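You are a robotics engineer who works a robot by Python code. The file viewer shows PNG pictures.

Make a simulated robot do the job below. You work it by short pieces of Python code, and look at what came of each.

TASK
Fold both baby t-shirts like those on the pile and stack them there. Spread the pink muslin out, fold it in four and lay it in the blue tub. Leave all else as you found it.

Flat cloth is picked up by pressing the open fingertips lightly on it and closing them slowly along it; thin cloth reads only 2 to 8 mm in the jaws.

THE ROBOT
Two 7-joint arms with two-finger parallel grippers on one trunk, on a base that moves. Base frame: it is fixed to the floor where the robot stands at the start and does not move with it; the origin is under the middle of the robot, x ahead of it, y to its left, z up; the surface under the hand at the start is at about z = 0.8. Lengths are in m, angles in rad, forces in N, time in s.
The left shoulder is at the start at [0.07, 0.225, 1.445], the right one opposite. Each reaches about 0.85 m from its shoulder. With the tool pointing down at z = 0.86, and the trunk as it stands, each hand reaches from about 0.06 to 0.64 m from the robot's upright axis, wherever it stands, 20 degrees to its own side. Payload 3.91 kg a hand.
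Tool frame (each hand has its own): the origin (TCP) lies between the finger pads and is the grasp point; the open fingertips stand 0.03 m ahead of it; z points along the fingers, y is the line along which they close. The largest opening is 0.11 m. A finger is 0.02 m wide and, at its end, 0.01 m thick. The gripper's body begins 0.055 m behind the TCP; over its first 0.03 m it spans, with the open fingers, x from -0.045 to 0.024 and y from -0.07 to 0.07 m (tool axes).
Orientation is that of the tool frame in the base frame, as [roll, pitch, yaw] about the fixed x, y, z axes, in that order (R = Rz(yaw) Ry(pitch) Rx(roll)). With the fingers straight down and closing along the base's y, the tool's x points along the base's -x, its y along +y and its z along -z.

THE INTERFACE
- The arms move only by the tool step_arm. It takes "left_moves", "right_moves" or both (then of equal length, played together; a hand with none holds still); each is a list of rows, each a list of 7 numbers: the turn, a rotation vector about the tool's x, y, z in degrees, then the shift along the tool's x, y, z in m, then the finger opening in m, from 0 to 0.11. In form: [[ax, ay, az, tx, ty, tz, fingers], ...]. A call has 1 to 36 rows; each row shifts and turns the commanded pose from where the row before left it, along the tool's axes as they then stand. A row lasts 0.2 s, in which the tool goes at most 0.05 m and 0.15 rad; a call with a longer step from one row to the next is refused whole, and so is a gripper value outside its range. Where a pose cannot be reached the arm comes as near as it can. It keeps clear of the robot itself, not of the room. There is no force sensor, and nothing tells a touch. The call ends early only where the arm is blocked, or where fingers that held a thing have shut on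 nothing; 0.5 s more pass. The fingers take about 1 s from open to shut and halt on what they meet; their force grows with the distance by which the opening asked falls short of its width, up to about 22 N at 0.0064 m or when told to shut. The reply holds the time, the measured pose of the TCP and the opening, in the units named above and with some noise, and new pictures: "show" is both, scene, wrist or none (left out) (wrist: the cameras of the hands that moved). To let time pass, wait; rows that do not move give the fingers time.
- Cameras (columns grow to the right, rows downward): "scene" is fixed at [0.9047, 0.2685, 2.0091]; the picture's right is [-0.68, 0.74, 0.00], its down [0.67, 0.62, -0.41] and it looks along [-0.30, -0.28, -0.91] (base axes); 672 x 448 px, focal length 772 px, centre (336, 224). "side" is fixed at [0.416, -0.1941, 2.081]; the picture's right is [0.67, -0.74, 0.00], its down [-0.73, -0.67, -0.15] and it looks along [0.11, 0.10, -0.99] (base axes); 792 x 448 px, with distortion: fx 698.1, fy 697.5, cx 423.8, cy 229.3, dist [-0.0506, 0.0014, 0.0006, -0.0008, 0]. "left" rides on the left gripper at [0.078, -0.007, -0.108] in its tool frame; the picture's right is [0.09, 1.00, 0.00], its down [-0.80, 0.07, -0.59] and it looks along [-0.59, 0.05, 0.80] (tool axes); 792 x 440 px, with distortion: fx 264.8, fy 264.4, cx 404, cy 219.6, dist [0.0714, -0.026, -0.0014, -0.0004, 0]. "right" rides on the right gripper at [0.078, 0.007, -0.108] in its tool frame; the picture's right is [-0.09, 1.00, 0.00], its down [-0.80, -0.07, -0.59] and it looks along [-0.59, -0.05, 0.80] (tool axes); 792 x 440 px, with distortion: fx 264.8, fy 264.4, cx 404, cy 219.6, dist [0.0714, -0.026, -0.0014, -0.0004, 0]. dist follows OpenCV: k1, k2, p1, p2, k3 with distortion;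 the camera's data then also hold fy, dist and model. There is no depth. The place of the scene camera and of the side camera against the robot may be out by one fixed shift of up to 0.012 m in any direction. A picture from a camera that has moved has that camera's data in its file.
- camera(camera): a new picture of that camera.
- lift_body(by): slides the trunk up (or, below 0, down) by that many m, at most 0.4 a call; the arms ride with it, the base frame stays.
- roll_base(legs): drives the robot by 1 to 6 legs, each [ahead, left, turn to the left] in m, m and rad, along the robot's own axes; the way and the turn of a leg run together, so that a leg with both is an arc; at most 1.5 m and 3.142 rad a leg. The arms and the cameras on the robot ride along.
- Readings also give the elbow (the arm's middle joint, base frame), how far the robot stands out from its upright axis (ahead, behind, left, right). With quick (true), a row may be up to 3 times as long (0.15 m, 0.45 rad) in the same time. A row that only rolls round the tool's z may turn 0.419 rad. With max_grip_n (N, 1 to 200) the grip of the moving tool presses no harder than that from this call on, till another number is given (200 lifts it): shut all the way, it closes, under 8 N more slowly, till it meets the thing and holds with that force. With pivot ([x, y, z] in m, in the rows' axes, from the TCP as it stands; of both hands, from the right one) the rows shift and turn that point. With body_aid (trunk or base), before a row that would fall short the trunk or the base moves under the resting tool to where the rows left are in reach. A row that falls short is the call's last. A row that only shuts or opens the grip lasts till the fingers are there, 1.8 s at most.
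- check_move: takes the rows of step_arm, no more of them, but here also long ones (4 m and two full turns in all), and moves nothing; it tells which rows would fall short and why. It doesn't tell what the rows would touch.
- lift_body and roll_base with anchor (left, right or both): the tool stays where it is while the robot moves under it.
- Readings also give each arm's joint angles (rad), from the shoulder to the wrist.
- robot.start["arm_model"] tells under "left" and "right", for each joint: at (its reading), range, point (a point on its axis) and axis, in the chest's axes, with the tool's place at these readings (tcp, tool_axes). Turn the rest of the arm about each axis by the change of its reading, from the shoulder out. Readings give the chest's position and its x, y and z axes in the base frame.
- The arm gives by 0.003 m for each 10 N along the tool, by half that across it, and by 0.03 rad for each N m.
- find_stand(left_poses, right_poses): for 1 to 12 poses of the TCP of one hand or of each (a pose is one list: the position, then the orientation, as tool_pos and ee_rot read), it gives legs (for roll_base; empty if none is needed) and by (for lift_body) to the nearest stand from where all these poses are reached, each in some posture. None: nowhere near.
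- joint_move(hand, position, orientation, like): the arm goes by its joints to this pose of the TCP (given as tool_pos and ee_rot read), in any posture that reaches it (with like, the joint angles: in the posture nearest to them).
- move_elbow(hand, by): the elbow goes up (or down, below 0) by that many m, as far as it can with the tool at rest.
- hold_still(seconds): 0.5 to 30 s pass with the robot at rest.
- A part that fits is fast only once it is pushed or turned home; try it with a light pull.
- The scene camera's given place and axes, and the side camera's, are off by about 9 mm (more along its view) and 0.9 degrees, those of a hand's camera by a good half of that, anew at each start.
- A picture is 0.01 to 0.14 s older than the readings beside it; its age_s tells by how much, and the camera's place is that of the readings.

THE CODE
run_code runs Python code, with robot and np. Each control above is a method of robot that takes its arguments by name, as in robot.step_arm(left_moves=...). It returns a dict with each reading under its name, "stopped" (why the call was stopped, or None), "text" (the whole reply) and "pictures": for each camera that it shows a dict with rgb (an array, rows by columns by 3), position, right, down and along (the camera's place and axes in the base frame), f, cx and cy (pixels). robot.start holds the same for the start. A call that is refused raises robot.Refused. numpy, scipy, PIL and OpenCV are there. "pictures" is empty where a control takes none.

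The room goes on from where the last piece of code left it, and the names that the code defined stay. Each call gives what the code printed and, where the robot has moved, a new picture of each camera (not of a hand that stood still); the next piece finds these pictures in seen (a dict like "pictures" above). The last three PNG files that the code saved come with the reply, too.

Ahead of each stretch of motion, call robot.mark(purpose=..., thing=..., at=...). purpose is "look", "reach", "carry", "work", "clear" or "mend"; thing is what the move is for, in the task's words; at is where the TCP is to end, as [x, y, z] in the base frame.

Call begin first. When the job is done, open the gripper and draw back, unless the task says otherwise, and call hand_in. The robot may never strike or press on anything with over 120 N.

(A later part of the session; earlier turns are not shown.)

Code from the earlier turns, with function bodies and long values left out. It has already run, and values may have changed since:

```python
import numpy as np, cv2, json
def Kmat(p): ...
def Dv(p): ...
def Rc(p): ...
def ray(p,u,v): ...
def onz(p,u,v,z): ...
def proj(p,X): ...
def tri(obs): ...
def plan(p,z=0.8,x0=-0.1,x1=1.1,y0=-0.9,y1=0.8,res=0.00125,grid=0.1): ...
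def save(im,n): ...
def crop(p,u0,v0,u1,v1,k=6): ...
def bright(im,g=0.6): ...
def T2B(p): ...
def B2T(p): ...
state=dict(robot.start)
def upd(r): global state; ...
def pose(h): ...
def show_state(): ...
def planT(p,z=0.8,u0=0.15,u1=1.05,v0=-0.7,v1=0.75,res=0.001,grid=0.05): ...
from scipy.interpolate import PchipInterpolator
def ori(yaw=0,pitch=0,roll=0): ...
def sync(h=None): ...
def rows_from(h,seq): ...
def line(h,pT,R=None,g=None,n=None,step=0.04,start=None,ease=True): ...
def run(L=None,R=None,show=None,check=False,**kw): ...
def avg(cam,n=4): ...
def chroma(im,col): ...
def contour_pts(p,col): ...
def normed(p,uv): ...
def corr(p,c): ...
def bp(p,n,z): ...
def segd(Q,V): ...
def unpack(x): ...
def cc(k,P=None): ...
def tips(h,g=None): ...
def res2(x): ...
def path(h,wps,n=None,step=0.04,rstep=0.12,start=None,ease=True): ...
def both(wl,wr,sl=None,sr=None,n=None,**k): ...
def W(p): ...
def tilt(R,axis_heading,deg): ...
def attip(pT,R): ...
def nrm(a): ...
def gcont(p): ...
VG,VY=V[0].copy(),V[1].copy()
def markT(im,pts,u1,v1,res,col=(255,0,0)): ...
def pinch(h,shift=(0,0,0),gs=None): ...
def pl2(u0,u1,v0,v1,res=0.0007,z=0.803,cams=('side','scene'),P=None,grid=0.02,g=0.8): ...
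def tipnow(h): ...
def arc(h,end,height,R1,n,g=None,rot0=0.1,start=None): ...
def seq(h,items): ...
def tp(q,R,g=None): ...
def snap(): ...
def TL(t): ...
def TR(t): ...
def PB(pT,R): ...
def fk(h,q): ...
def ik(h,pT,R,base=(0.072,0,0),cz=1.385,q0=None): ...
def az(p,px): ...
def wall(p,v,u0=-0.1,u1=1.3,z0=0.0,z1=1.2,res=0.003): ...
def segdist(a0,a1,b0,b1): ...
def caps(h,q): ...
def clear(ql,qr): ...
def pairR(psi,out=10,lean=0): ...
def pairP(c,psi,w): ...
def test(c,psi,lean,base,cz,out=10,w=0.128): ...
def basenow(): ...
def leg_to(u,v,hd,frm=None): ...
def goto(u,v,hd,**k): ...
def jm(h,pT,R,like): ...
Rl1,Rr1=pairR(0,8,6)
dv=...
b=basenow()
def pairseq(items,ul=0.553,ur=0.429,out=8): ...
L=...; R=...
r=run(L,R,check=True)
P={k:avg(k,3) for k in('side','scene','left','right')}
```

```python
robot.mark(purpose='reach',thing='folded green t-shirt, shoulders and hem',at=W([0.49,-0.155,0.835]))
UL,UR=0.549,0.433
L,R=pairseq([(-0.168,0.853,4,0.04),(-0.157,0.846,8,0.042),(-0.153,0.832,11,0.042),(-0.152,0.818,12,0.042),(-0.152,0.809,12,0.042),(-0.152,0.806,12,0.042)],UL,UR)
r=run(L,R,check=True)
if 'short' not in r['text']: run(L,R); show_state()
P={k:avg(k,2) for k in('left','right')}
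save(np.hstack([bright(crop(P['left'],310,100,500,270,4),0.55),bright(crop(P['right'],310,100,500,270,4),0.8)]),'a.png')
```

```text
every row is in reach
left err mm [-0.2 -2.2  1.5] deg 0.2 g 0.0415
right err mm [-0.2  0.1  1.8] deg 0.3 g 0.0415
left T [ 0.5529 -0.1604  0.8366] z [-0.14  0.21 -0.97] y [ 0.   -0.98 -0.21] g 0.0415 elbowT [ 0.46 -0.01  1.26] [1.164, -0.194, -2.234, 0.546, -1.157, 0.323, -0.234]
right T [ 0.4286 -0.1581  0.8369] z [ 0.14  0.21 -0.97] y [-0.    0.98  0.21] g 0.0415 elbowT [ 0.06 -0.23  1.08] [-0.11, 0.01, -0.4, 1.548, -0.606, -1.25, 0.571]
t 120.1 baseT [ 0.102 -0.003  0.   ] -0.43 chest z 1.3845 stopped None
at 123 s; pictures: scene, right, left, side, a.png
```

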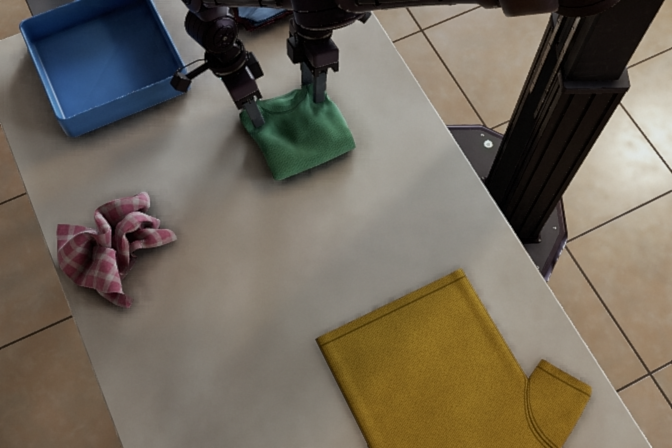

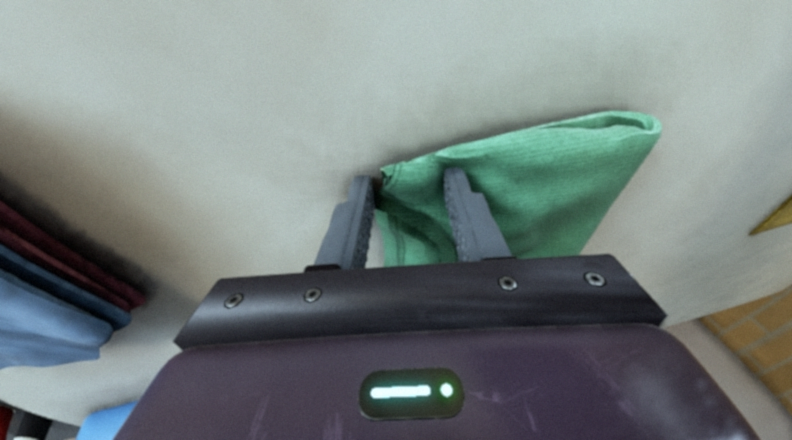

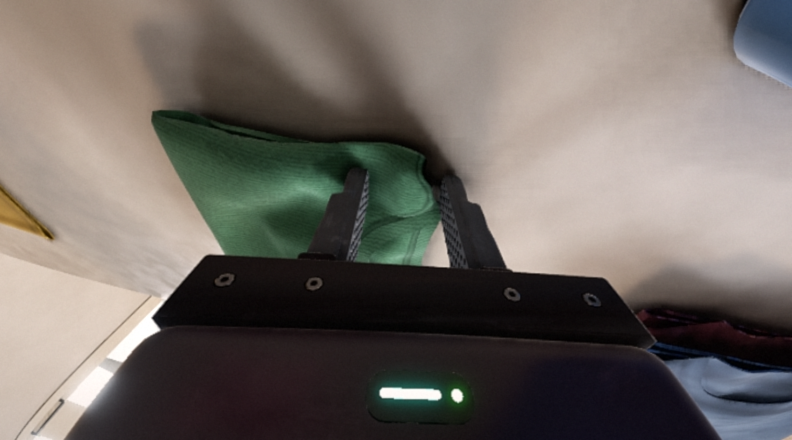

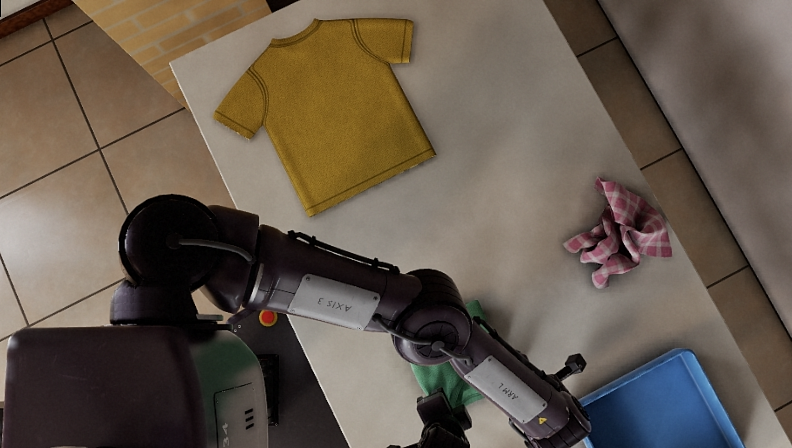

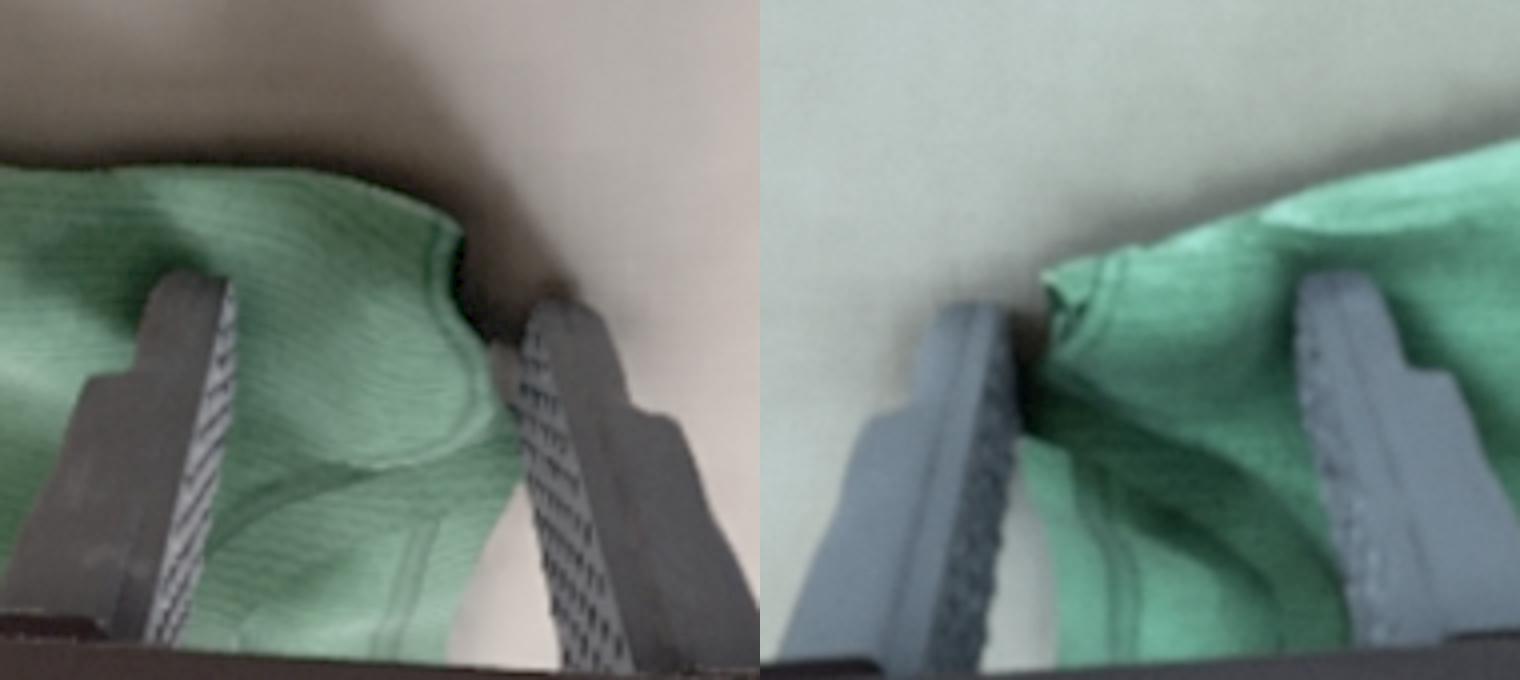

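```python
run(pinch('left',[0,0.008,-0.002]),pinch('right',[0,0.008,-0.002]))
robot.mark(purpose='carry',thing='folded green t-shirt to the pile',at=W([0.465,-0.395,0.875]))
if min(state['left_grip_width'],state['right_grip_width'])>0.004:
    L,R=pairseq([(-0.143,0.815,11,0),(-0.139,0.832,9,0),(-0.132,0.852,6,0)],UL,UR); run(L,R); show_state()
P={k:avg(k,2) for k in('left','right','scene')}
save(np.hstack([bright(crop(P['left'],310,100,500,270,4),0.55),bright(crop(P['right'],310,100,500,270,4),0.8)]),'a.png')
```

```text
left err mm [-0.2 -2.7  3. ] deg 0.3 g 0.0074
right err mm [-0.1 -0.7  3.1] deg 0.4 g 0.0077
left err mm [-0.2 -1.2  1.9] deg 0.2 g 0.0072
right err mm [-0.5 -0.2  1.5] deg 0.3 g 0.0074
left T [ 0.553  -0.1363  0.8834] z [-0.14  0.1  -0.99] y [-0.   -0.99 -0.1 ] g 0.0072 elbowT [0.53 0.07 1.3 ] [1.319, 0.154, -2.053, 1.108, -1.115, 0.119, -0.122]
right T [ 0.4283 -0.1353  0.883 ] z [ 0.14  0.11 -0.98] y [0.   0.99 0.11] g 0.0074 elbowT [ 0.06 -0.24  1.08] [-0.093, 0.051, -0.574, 1.696, -0.504, -1.412, 0.654]
t 126.1 baseT [ 0.102 -0.003  0.   ] -0.43 chest z 1.3844 stopped None
at 127 s; pictures: scene, right, left, side, a.png
```

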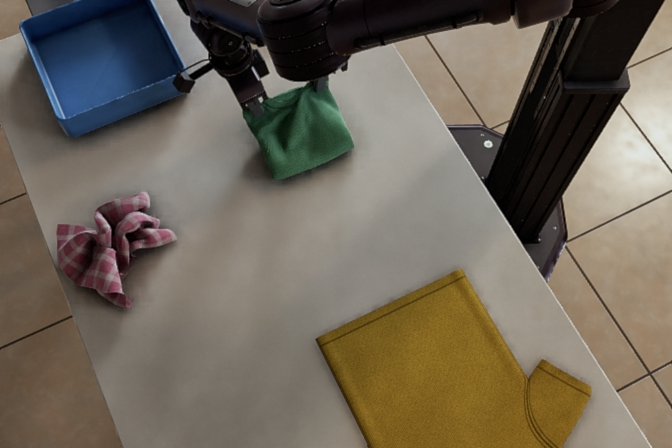

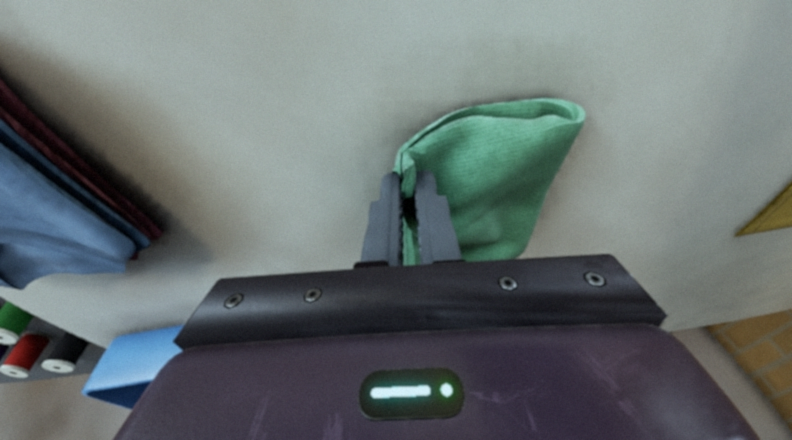

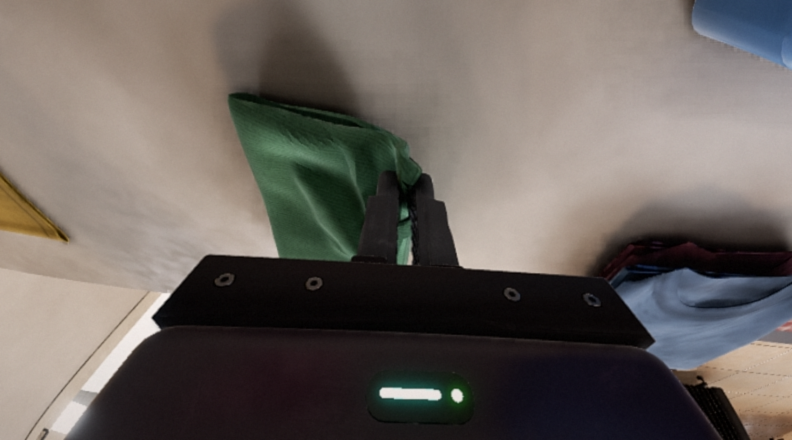

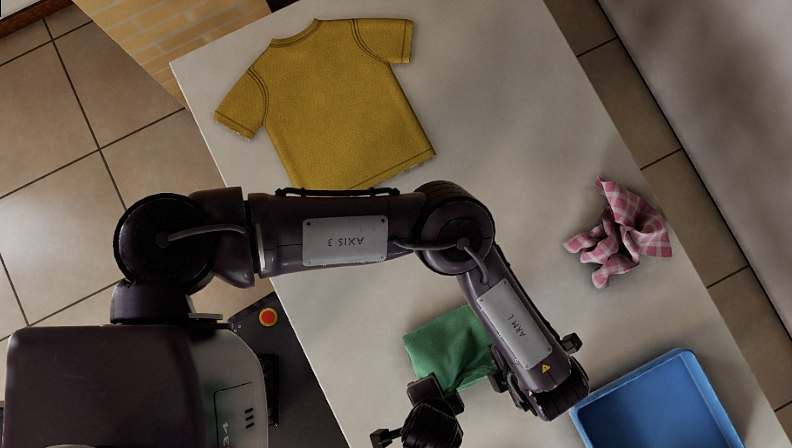

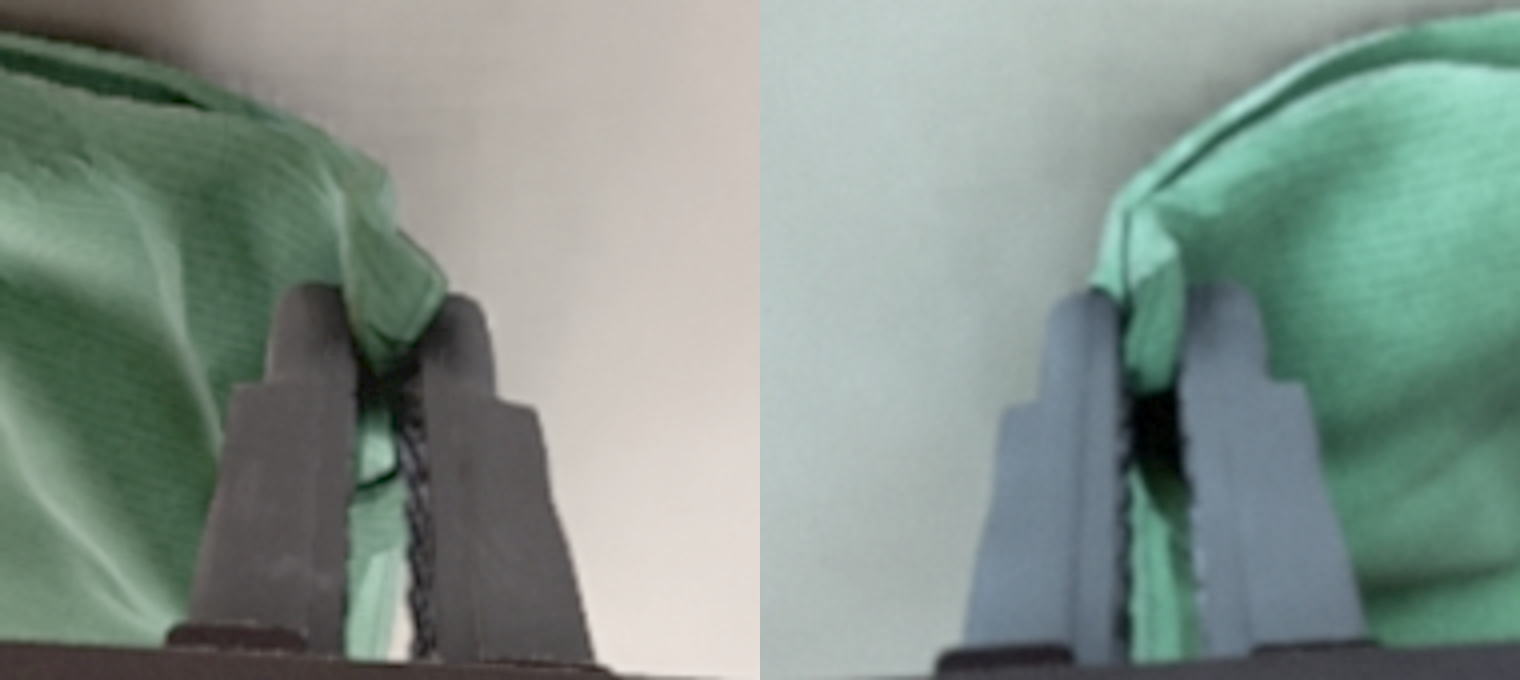

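```python
robot.mark(purpose='carry',thing='folded green t-shirt to the pile',at=W([0.447,-0.396,0.88]))
WP=0.116
def pairpath(wps,w,out=8,n=None,g=0,step=0.035):
    """wps: (centre of tips, psi, lean); first one is the start"""
    A=np.array([[*c,psi,lean] for c,psi,lean in wps],float)
    d=[max(np.linalg.norm(A[i+1,:3]-A[i,:3])/step,abs(A[i+1,3]-A[i,3])/6.5,abs(A[i+1,4]-A[i,4])/6,0.3) for i in range(len(A)-1)]
    s=np.r_[0,np.cumsum(d)]; f=PchipInterpolator(s,A); m=n or int(np.ceil(s[-1]*1.15))
    t=np.arange(1,m+1)/m; t=0.7*t+0.3*(0.5-0.5*np.cos(np.pi*t)); L=[];R=[]
    for a in f(np.clip(t*s[-1],0,s[-1])):
        Rl_,Rr_=pairR(a[3],out,a[4]); pl_,pr_=pairP(a[:3],a[3],w); L.append((pl_,Rl_,g));R.append((pr_,Rr_,g))
    return seq('left',L),seq('right',R)
def mid(): return (tipnow('left')+tipnow('right'))/2
upd(robot.lift_body(by=0.06)); sync(); show_state(); c=mid(); print(c)
L,R=pairpath([(c,0,6),([0.47,-0.125,0.985],12,3),([0.42,-0.16,1.0],50,0),([0.365,-0.198,1.0],90,0)],WP)
r=run(L,R,check=True); print(len(L))
```

```text
left T [ 0.5526 -0.1358  0.9418] z [-0.14  0.1  -0.98] y [-0.   -0.99 -0.1 ] g 0.0072 elbowT [0.53 0.07 1.36] [1.316, 0.15, -2.056, 1.105, -1.112, 0.12, -0.124]
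right T [ 0.4285 -0.1354  0.9419] z [ 0.14  0.11 -0.98] y [0.   0.99 0.11] g 0.0074 elbowT [ 0.06 -0.24  1.14] [-0.086, 0.056, -0.574, 1.688, -0.527, -1.405, 0.679]
t 127.9 baseT [ 0.102 -0.003  0.   ] -0.43 chest z 1.4451 stopped None
[ 0.49055847 -0.13241975  0.91231798]
every row is in reach
17
at 128 s; pictures: scene, right, left, side
```

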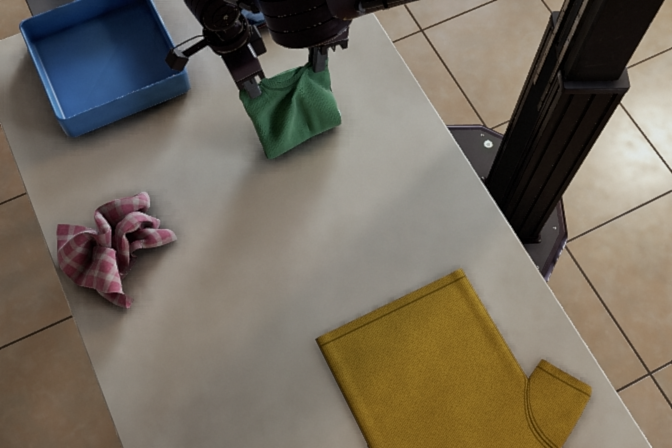

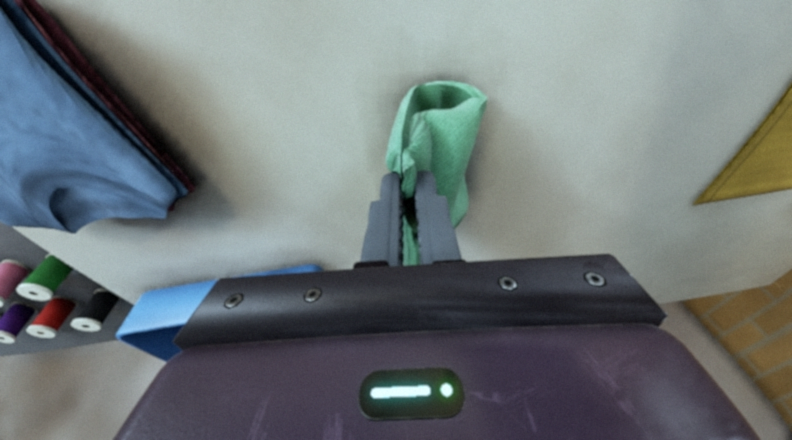

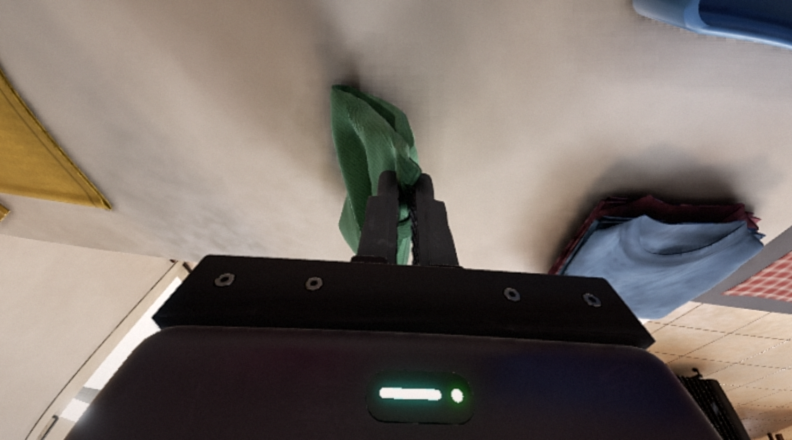

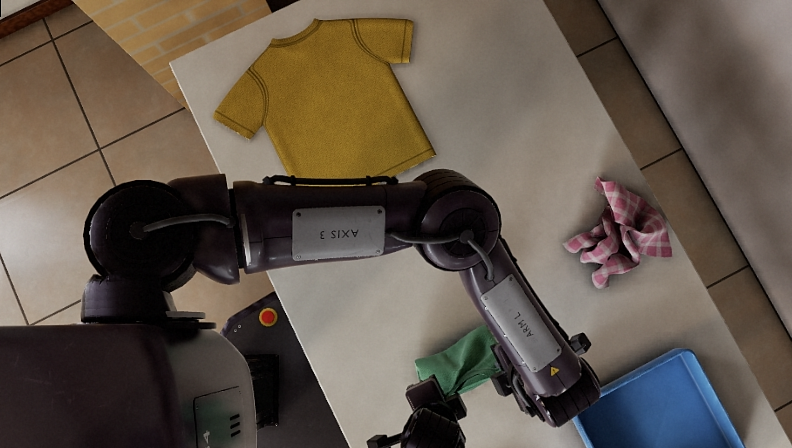

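```python
WP=0.120
L,R=pairpath([(c,0,6),([0.47,-0.125,0.985],12,3),([0.42,-0.16,1.0],50,0),([0.365,-0.198,1.0],90,0)],WP)
run(L,R)
if min(state['left_grip_width'],state['right_grip_width'])>0.004:
    b=basenow(); goto(b[0]-0.032,b[1]-0.198,np.degrees(b[2]))
show_state(); print(mid())
P={k:avg(k,2) for k in('left','right')}
save(np.hstack([bright(planT(cc(k,P),0.832,0.25,0.55,-0.54,-0.24,0.0005,0.02),0.7) for k in('left','right')]),'a.png')
```

```text
left err mm [-1.  -1.1  0.8] deg 0.2 g 0.0072
right err mm [-0.   0.5  0.3] deg 0.3 g 0.007
base [ 0.062 -0.21  -0.425] None
left T [ 0.3298 -0.3355  1.0303] z [ 0.   -0.13 -0.99] y [1.   0.01 0.  ] g 0.0072 elbowT [ 0.5  -0.07  1.34] [1.234, 0.333, -1.81, 1.998, -1.248, -0.501, 2.033]
right T [ 0.3317 -0.4626  1.0299] z [-0.    0.14 -0.99] y [-1.   -0.01  0.  ] g 0.007 elbowT [ 0.16 -0.71  1.39] [1.353, 0.747, -1.868, 2.002, -1.124, -0.23, 0.757]
t 137.0 baseT [ 0.062 -0.21   0.   ] -0.425 chest z 1.4443 stopped None
[ 0.33072337 -0.39895921  1.00038335]
at 138 s; pictures: scene, right, left, side, a.png
```

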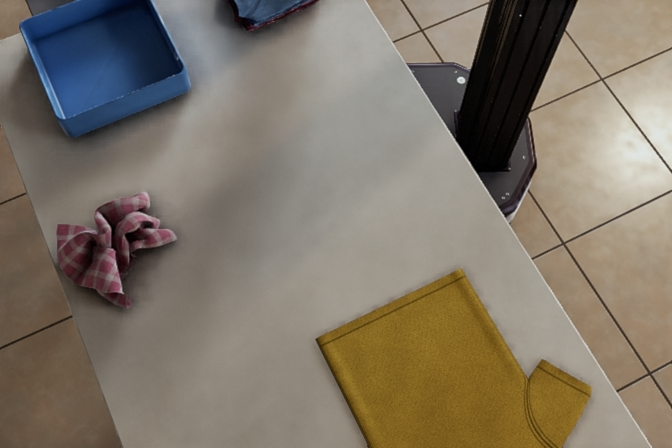

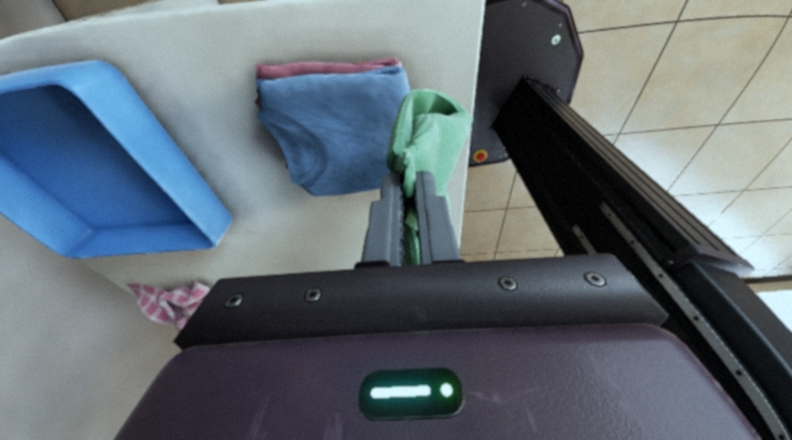

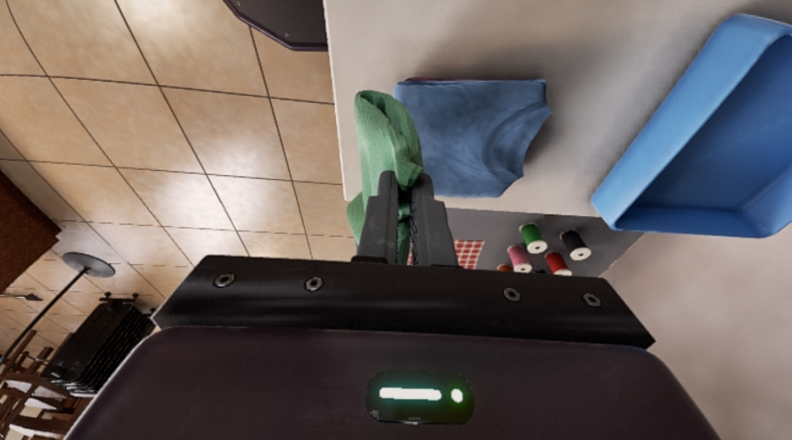

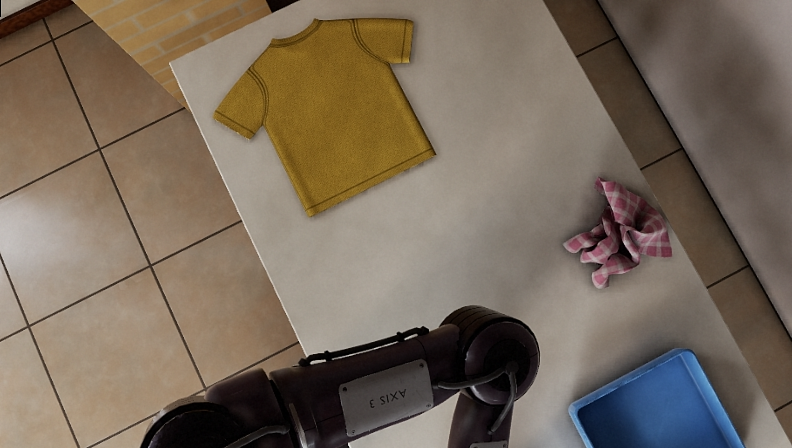

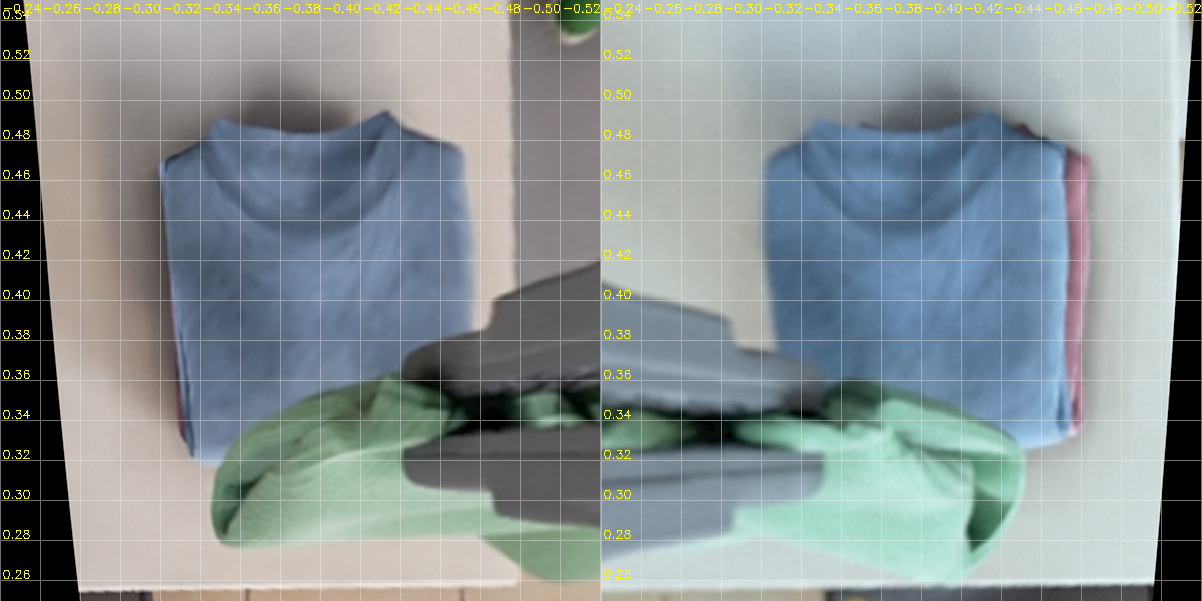

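```python
c=mid(); VP=-0.398
for lean in(18,12,6):
    L,R=pairpath([(c,90,0),([0.362,VP,0.968],90,0),([0.403,VP,0.938],90,lean*0.3),([0.434,VP,0.898],90,lean*0.65),([0.448,VP,0.852],90,lean)],WP,step=0.018)
    r=run(L,R,check=True)
    if 'short' not in r['text']: run(L,R); print(lean); break
show_state()
P={k:avg(k,2) for k in('left','right')}
save(np.hstack([bright(planT(cc(k,P),0.84,0.25,0.55,-0.54,-0.24,0.0005,0.02),0.7) for k in('left','right')]),'a.png')
```

```text
every row is in reach
left err mm [0.8 2.7 0.7] deg 0.4 g 0.0072
right err mm [ 3.8  4.2 -0.2] deg 0.3 g 0.0067
18
left T [ 0.458  -0.3312  0.881 ] z [-0.3  -0.15 -0.94] y [ 0.95 -0.   -0.31] g 0.0072 elbowT [ 0.48 -0.06  1.3 ] [1.059, 0.323, -1.869, 1.166, -0.909, 0.066, 1.274]
right T [ 0.4609 -0.4579  0.8801] z [-0.3   0.13 -0.94] y [-0.95 -0.    0.31] g 0.0067 elbowT [ 0.29 -0.47  1.29] [1.065, -0.206, -2.217, 0.318, -1.18, 0.504, 0.276]
t 140.7 baseT [ 0.062 -0.21   0.   ] -0.425 chest z 1.4448 stopped None
at 141 s; pictures: scene, right, left, side, a.png
```

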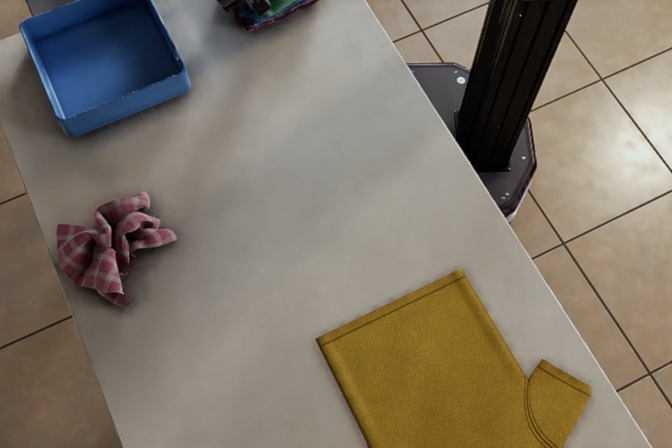

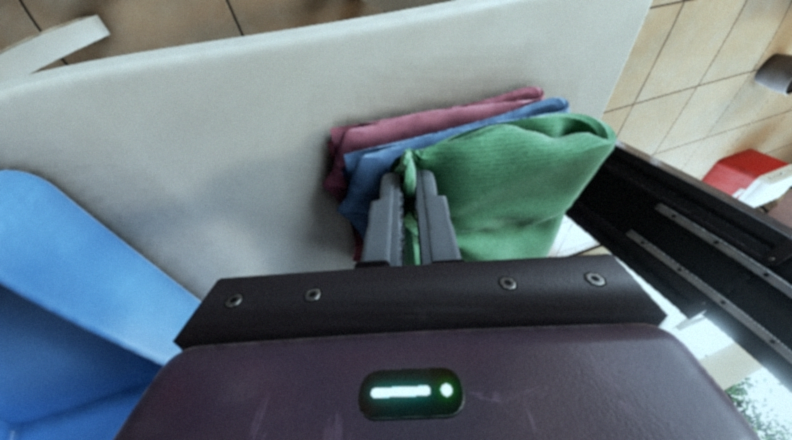

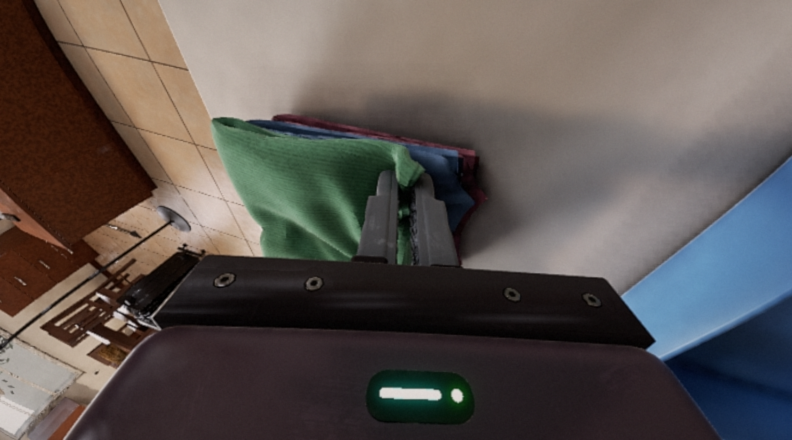

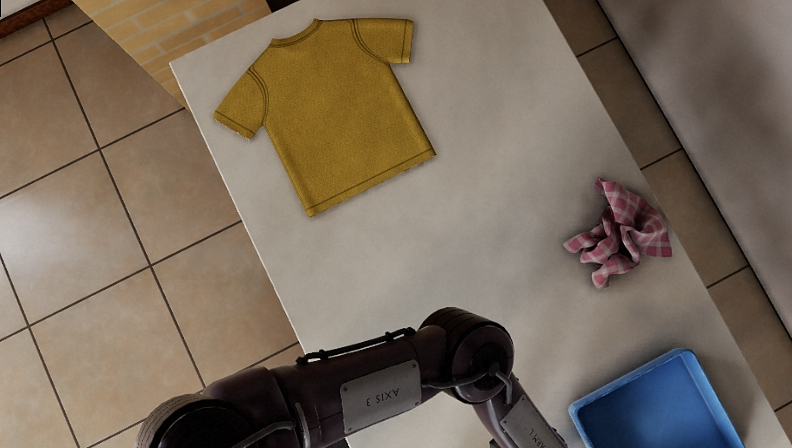

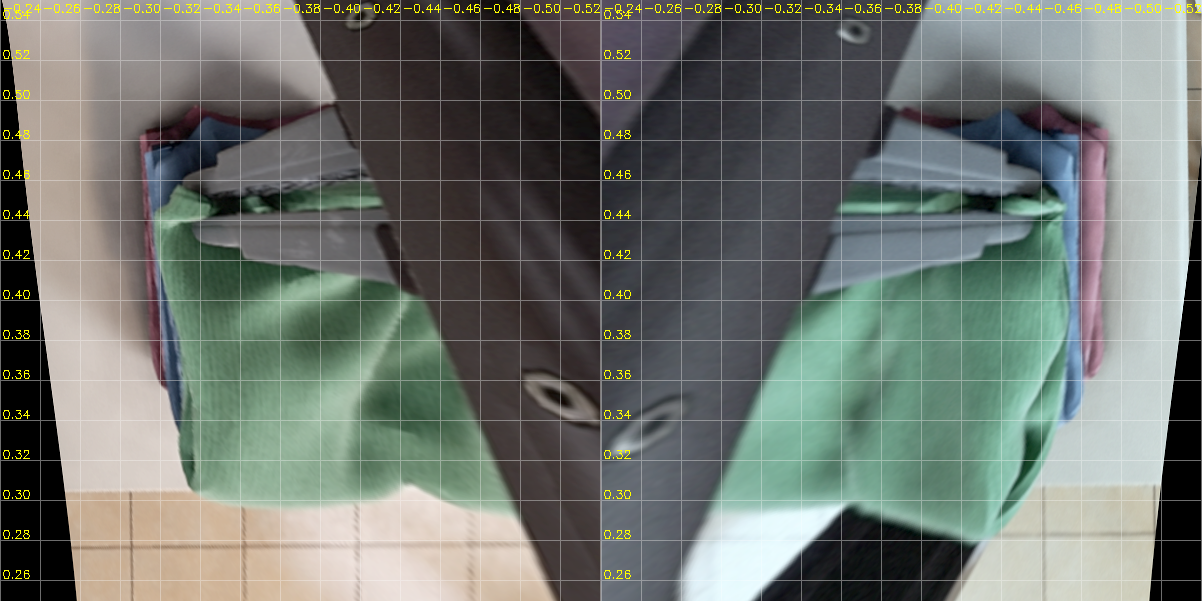

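```python
robot.mark(purpose='clear',thing='green t-shirt on the pile',at=W([0.47,-0.398,0.95]))
def pairseq90(items,w,vp=VP,out=8):
    L=[];R=[]
    for u,z_,lean,g_ in items:
        a,b_=pairR(90,out,lean); L.append(([u,vp+w/2,z_],a,g_));R.append(([u,vp-w/2,z_],b_,g_))
    return seq('left',L),seq('right',R)
L,R=pairseq90([(0.449,0.850,17,0),(0.449,0.849,17,0.024),(0.449,0.849,16,0.026),(0.452,0.850,14,0.026),(0.460,0.851,11,0.026),(0.471,0.853,7,0.026),(0.483,0.857,3,0.026),(0.492,0.867,0,0.026),(0.492,0.885,0,0.026),(0.48,0.91,0,0.026),(0.46,0.93,0,0.026)],WP)
r=run(L,R,check=True)
if 'short' not in r['text']: run(L,R); show_state()
P={k:avg(k,3) for k in('left','right','scene')}
save(np.hstack([bright(planT(cc(k,P),0.855,0.25,0.55,-0.54,-0.24,0.0006,0.02),0.7) for k in('left','right','scene')]),'a.png')
```

```text
every row is in reach
left err mm [ 0.1  1.7 -0. ] deg 0.3 g 0.0262
right err mm [1.5 2.1 0.7] deg 0.2 g 0.0259
left T [ 0.4601 -0.3322  0.9597] z [-0.   -0.14 -0.99] y [ 1. -0. -0.] g 0.0262 elbowT [ 0.5  -0.03  1.34] [1.201, 0.456, -1.854, 1.621, -0.983, -0.349, 1.508]
right T [ 0.4615 -0.4601  0.9604] z [-0.    0.14 -0.99] y [-1. -0.  0.] g 0.0259 elbowT [ 0.24 -0.64  1.34] [1.234, 0.377, -1.819, 1.335, -1.066, -0.101, 0.51]
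t 144.8 baseT [ 0.062 -0.21   0.   ] -0.425 chest z 1.4444 stopped None
at 145 s; pictures: scene, right, left, side, a.png
```

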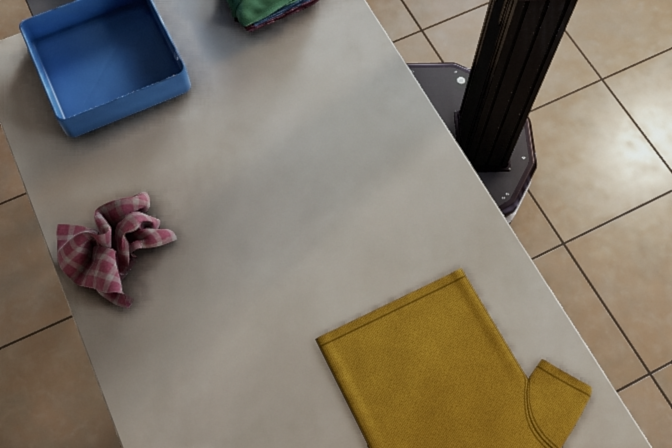

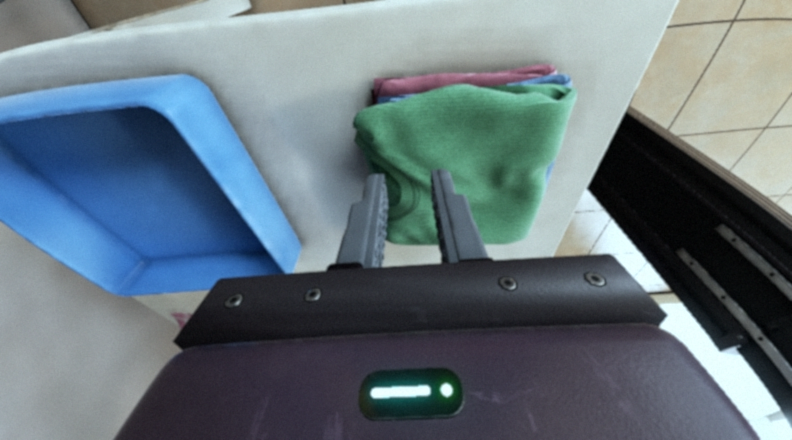

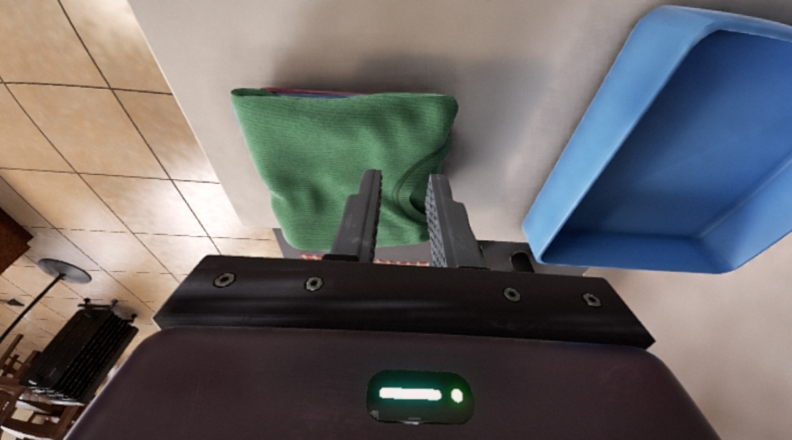

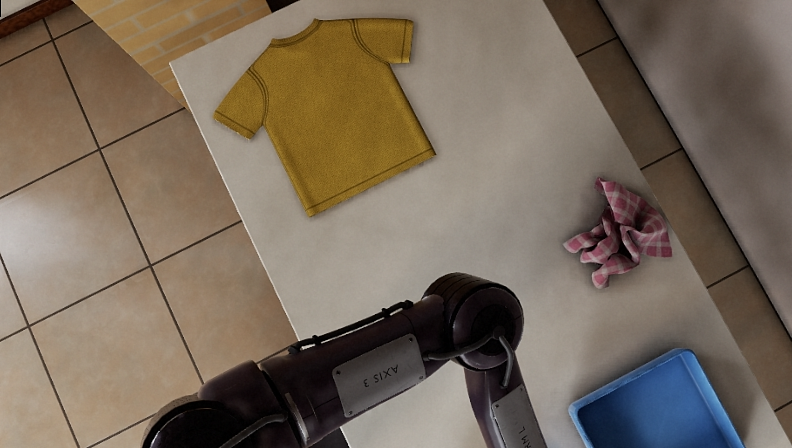

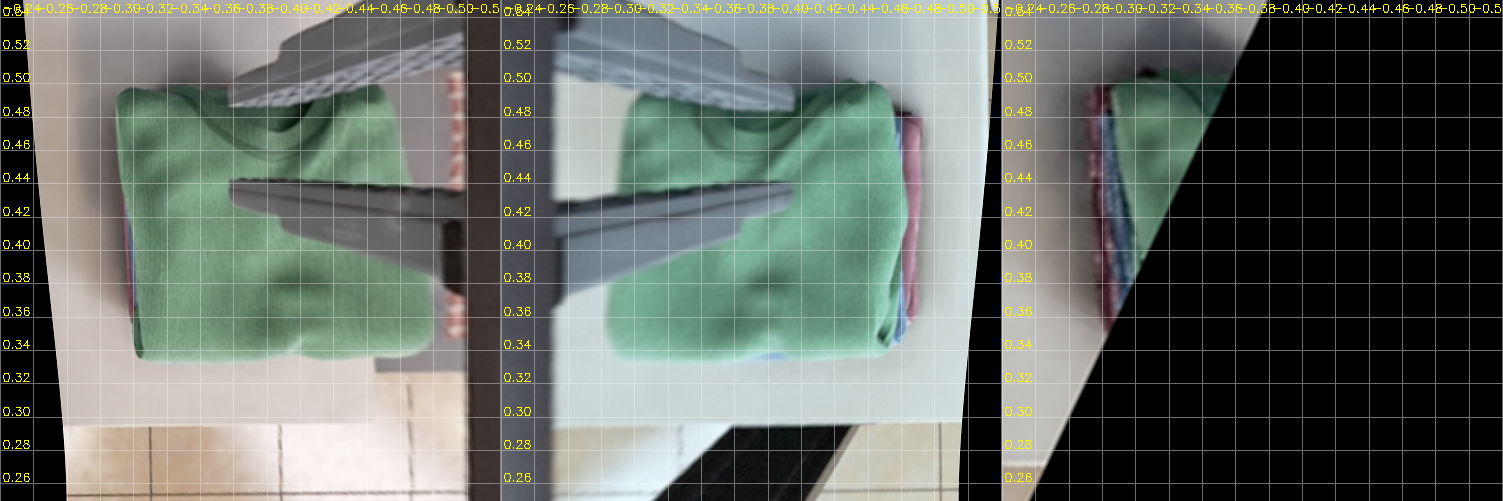

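```python
PG=dict(P)
save(np.hstack([bright(crop(P['left'],215,70,480,270,3),0.7),bright(crop(P['right'],335,50,600,250,3),0.8)]),'a.png')
save(bright(crop(P['scene'],215,0,335,50,10)),'b.png')
def tri_plan(pa,qa,pb,qb,z):
    ua=proj(pa,T2B([*qa,z]))[0]; ub=proj(pb,T2B([*qb,z]))[0]; X,e=tri([(pa,*ua),(pb,*ub)]); return B2T(X).round(4),round(e[0],4)
pa,pb=cc('left',P),cc('right',P)
def px2T(x,y,u1=0.55,v1=-0.24,res=0.0006): return (u1-y*res,v1-x*res)
for nm,a_,b_ in(('notch',(293,342),(778-501,340)),('dimple',(270,322),(748-501,322)),('front neck',(275,160),(757-501,158))):
    print(nm,tri_plan(pa,px2T(*a_),pb,px2T(*b_),0.855))
```

```text
notch (array([ 0.3487, -0.4103,  0.8609]), np.float64(0.0006))
dimple (array([ 0.361 , -0.3951,  0.8635]), np.float64(0.0001))
front neck (array([ 0.4546, -0.3992,  0.8621]), np.float64(0.0007))
at 145 s; pictures: a.png, b.png
```

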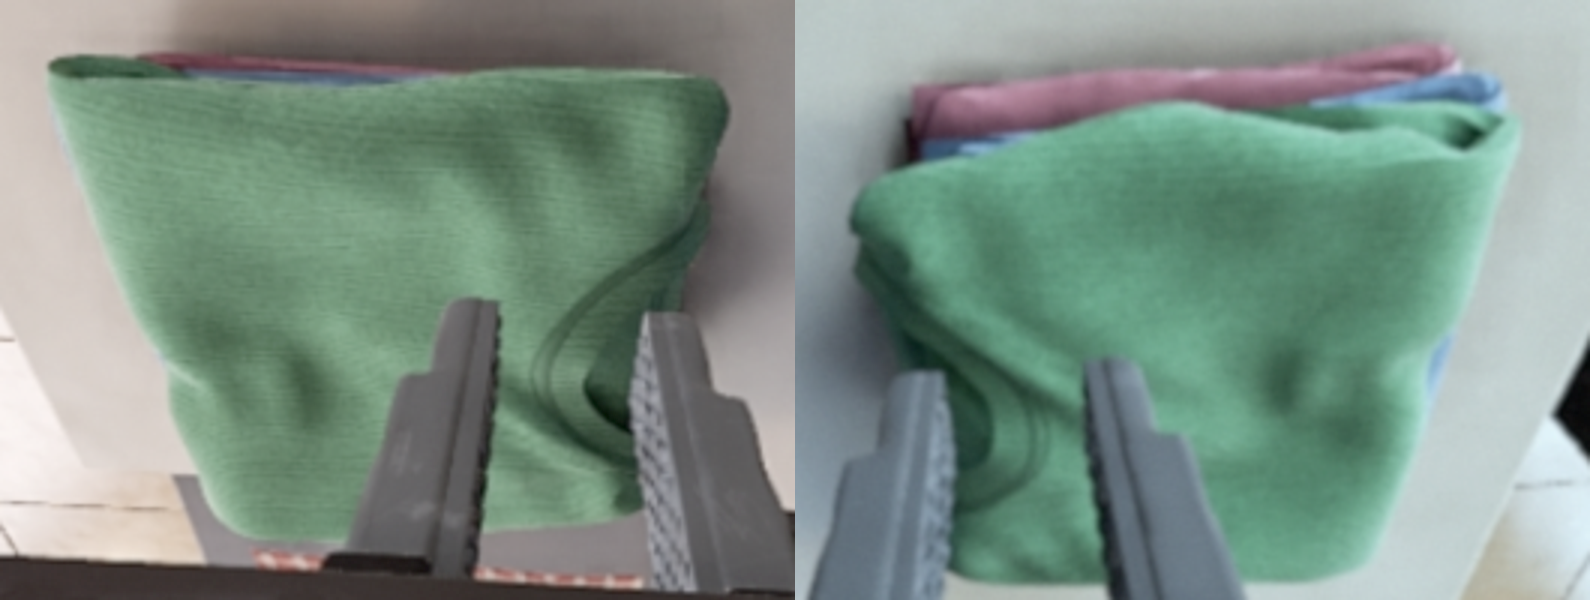

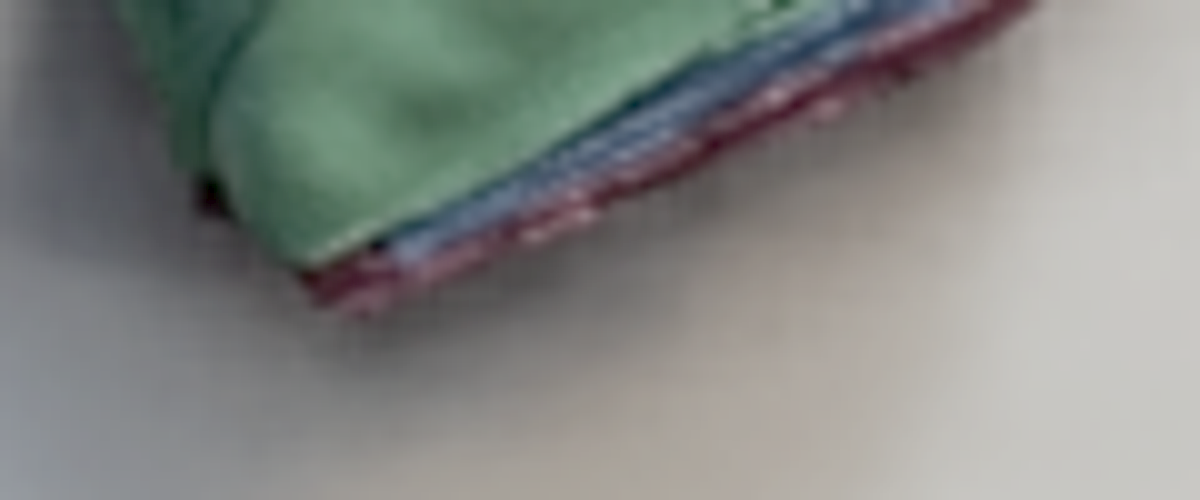

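```python
P={k:avg(k,3) for k in('side','scene')}
save(pl2(0.24,0.74,0.22,0.66,0.0006,grid=0.02,P=P,z=0.802),'a.png')
print(VY.round(3).tolist())
robot.mark(purpose='reach',thing='yellow t-shirt, far sleeve and hem corner',at=W([0.668,0.51,0.83]))
goto(0.075,0.305,5); show_state()
GO=0.029
cd=nrm(VY[3]-VY[2]); cn=np.array([cd[1],-cd[0]])
gl=VY[2]+0.6*(VY[3]-VY[2])-cn*(0.002+GO/2); yawl=-90+np.degrees(np.arctan2(cn[1],cn[0])); gr=np.array([VY[0][0]-0.002-GO/2,VY[0][1]+0.022]); print(gl,gr,yawl)
b=basenow(); bb=(b[0],b[1],np.degrees(b[2]))
for h,tg,Rg,q00 in(('left',[gl[0]-0.01,gl[1],0.965],ori(yawl),[0.5,0.1,-0.1,1.0,0,-1.5,-2.0]),('right',[*gr,0.965],ori(90),[0.3,0.1,-0.3,1.2,0,-1.5,-1.0])):
    q0=np.array(state[h+'_joint angles']); q1=ik(h,tg,Rg,bb,1.445,q00); print(h,q1)
    a=fk(h,q0)[0];e=fk(h,q1[0])[0]
    print([round(segdist(a,e,*[fk(h,q0+(q1[0]-q0)*t)[0]]*2),3) for t in np.linspace(0,1,7)])
```

```text
[[0.623, 0.269], [0.622, 0.475], [0.661, 0.461], [0.707, 0.535], [0.616, 0.586], [0.539, 0.614], [0.444, 0.619], [0.368, 0.586], [0.268, 0.53], [0.316, 0.455], [0.354, 0.472], [0.357, 0.265]]
base [0.07  0.3   0.077] None
left T [0.4839 0.3828 0.9594] z [ 0.07 -0.13 -0.99] y [ 0.88  0.48 -0.  ] g 0.0262 elbowT [0.38 0.66 1.34] [1.201, 0.457, -1.854, 1.623, -0.981, -0.349, 1.508]
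right T [0.5466 0.2712 0.9602] z [-0.07  0.12 -0.99] y [-0.88 -0.48  0.  ] g 0.0259 elbowT [0.44 0.01 1.34] [1.234, 0.377, -1.819, 1.337, -1.066, -0.103, 0.511]
t 148.6 baseT [0.07 0.3  0.  ] 0.077 chest z 1.4444 stopped None
[0.67439747 0.51436683] [0.60640072 0.29140926] -121.56081008909365
left (array([ 0.59, -0.06, -0.09,  0.88, -0.02, -1.48, -2.08]), np.float64(0.0), np.float64(0.0))
[np.float64(0.0), np.float64(0.148), np.float64(0.246), np.float64(0.274), np.float64(0.229), np.float64(0.133), np.float64(0.0)]
right (array([ 0.37, -0.14, -0.33,  1.17, -0.02, -1.57, -1.12]), np.float64(0.0), np.float64(0.0))
[np.float64(0.0), np.float64(0.097), np.float64(0.172), np.float64(0.203), np.float64(0.181), np.float64(0.109), np.float64(0.0)]
at 149 s; pictures: scene, right, left, side, a.png
```

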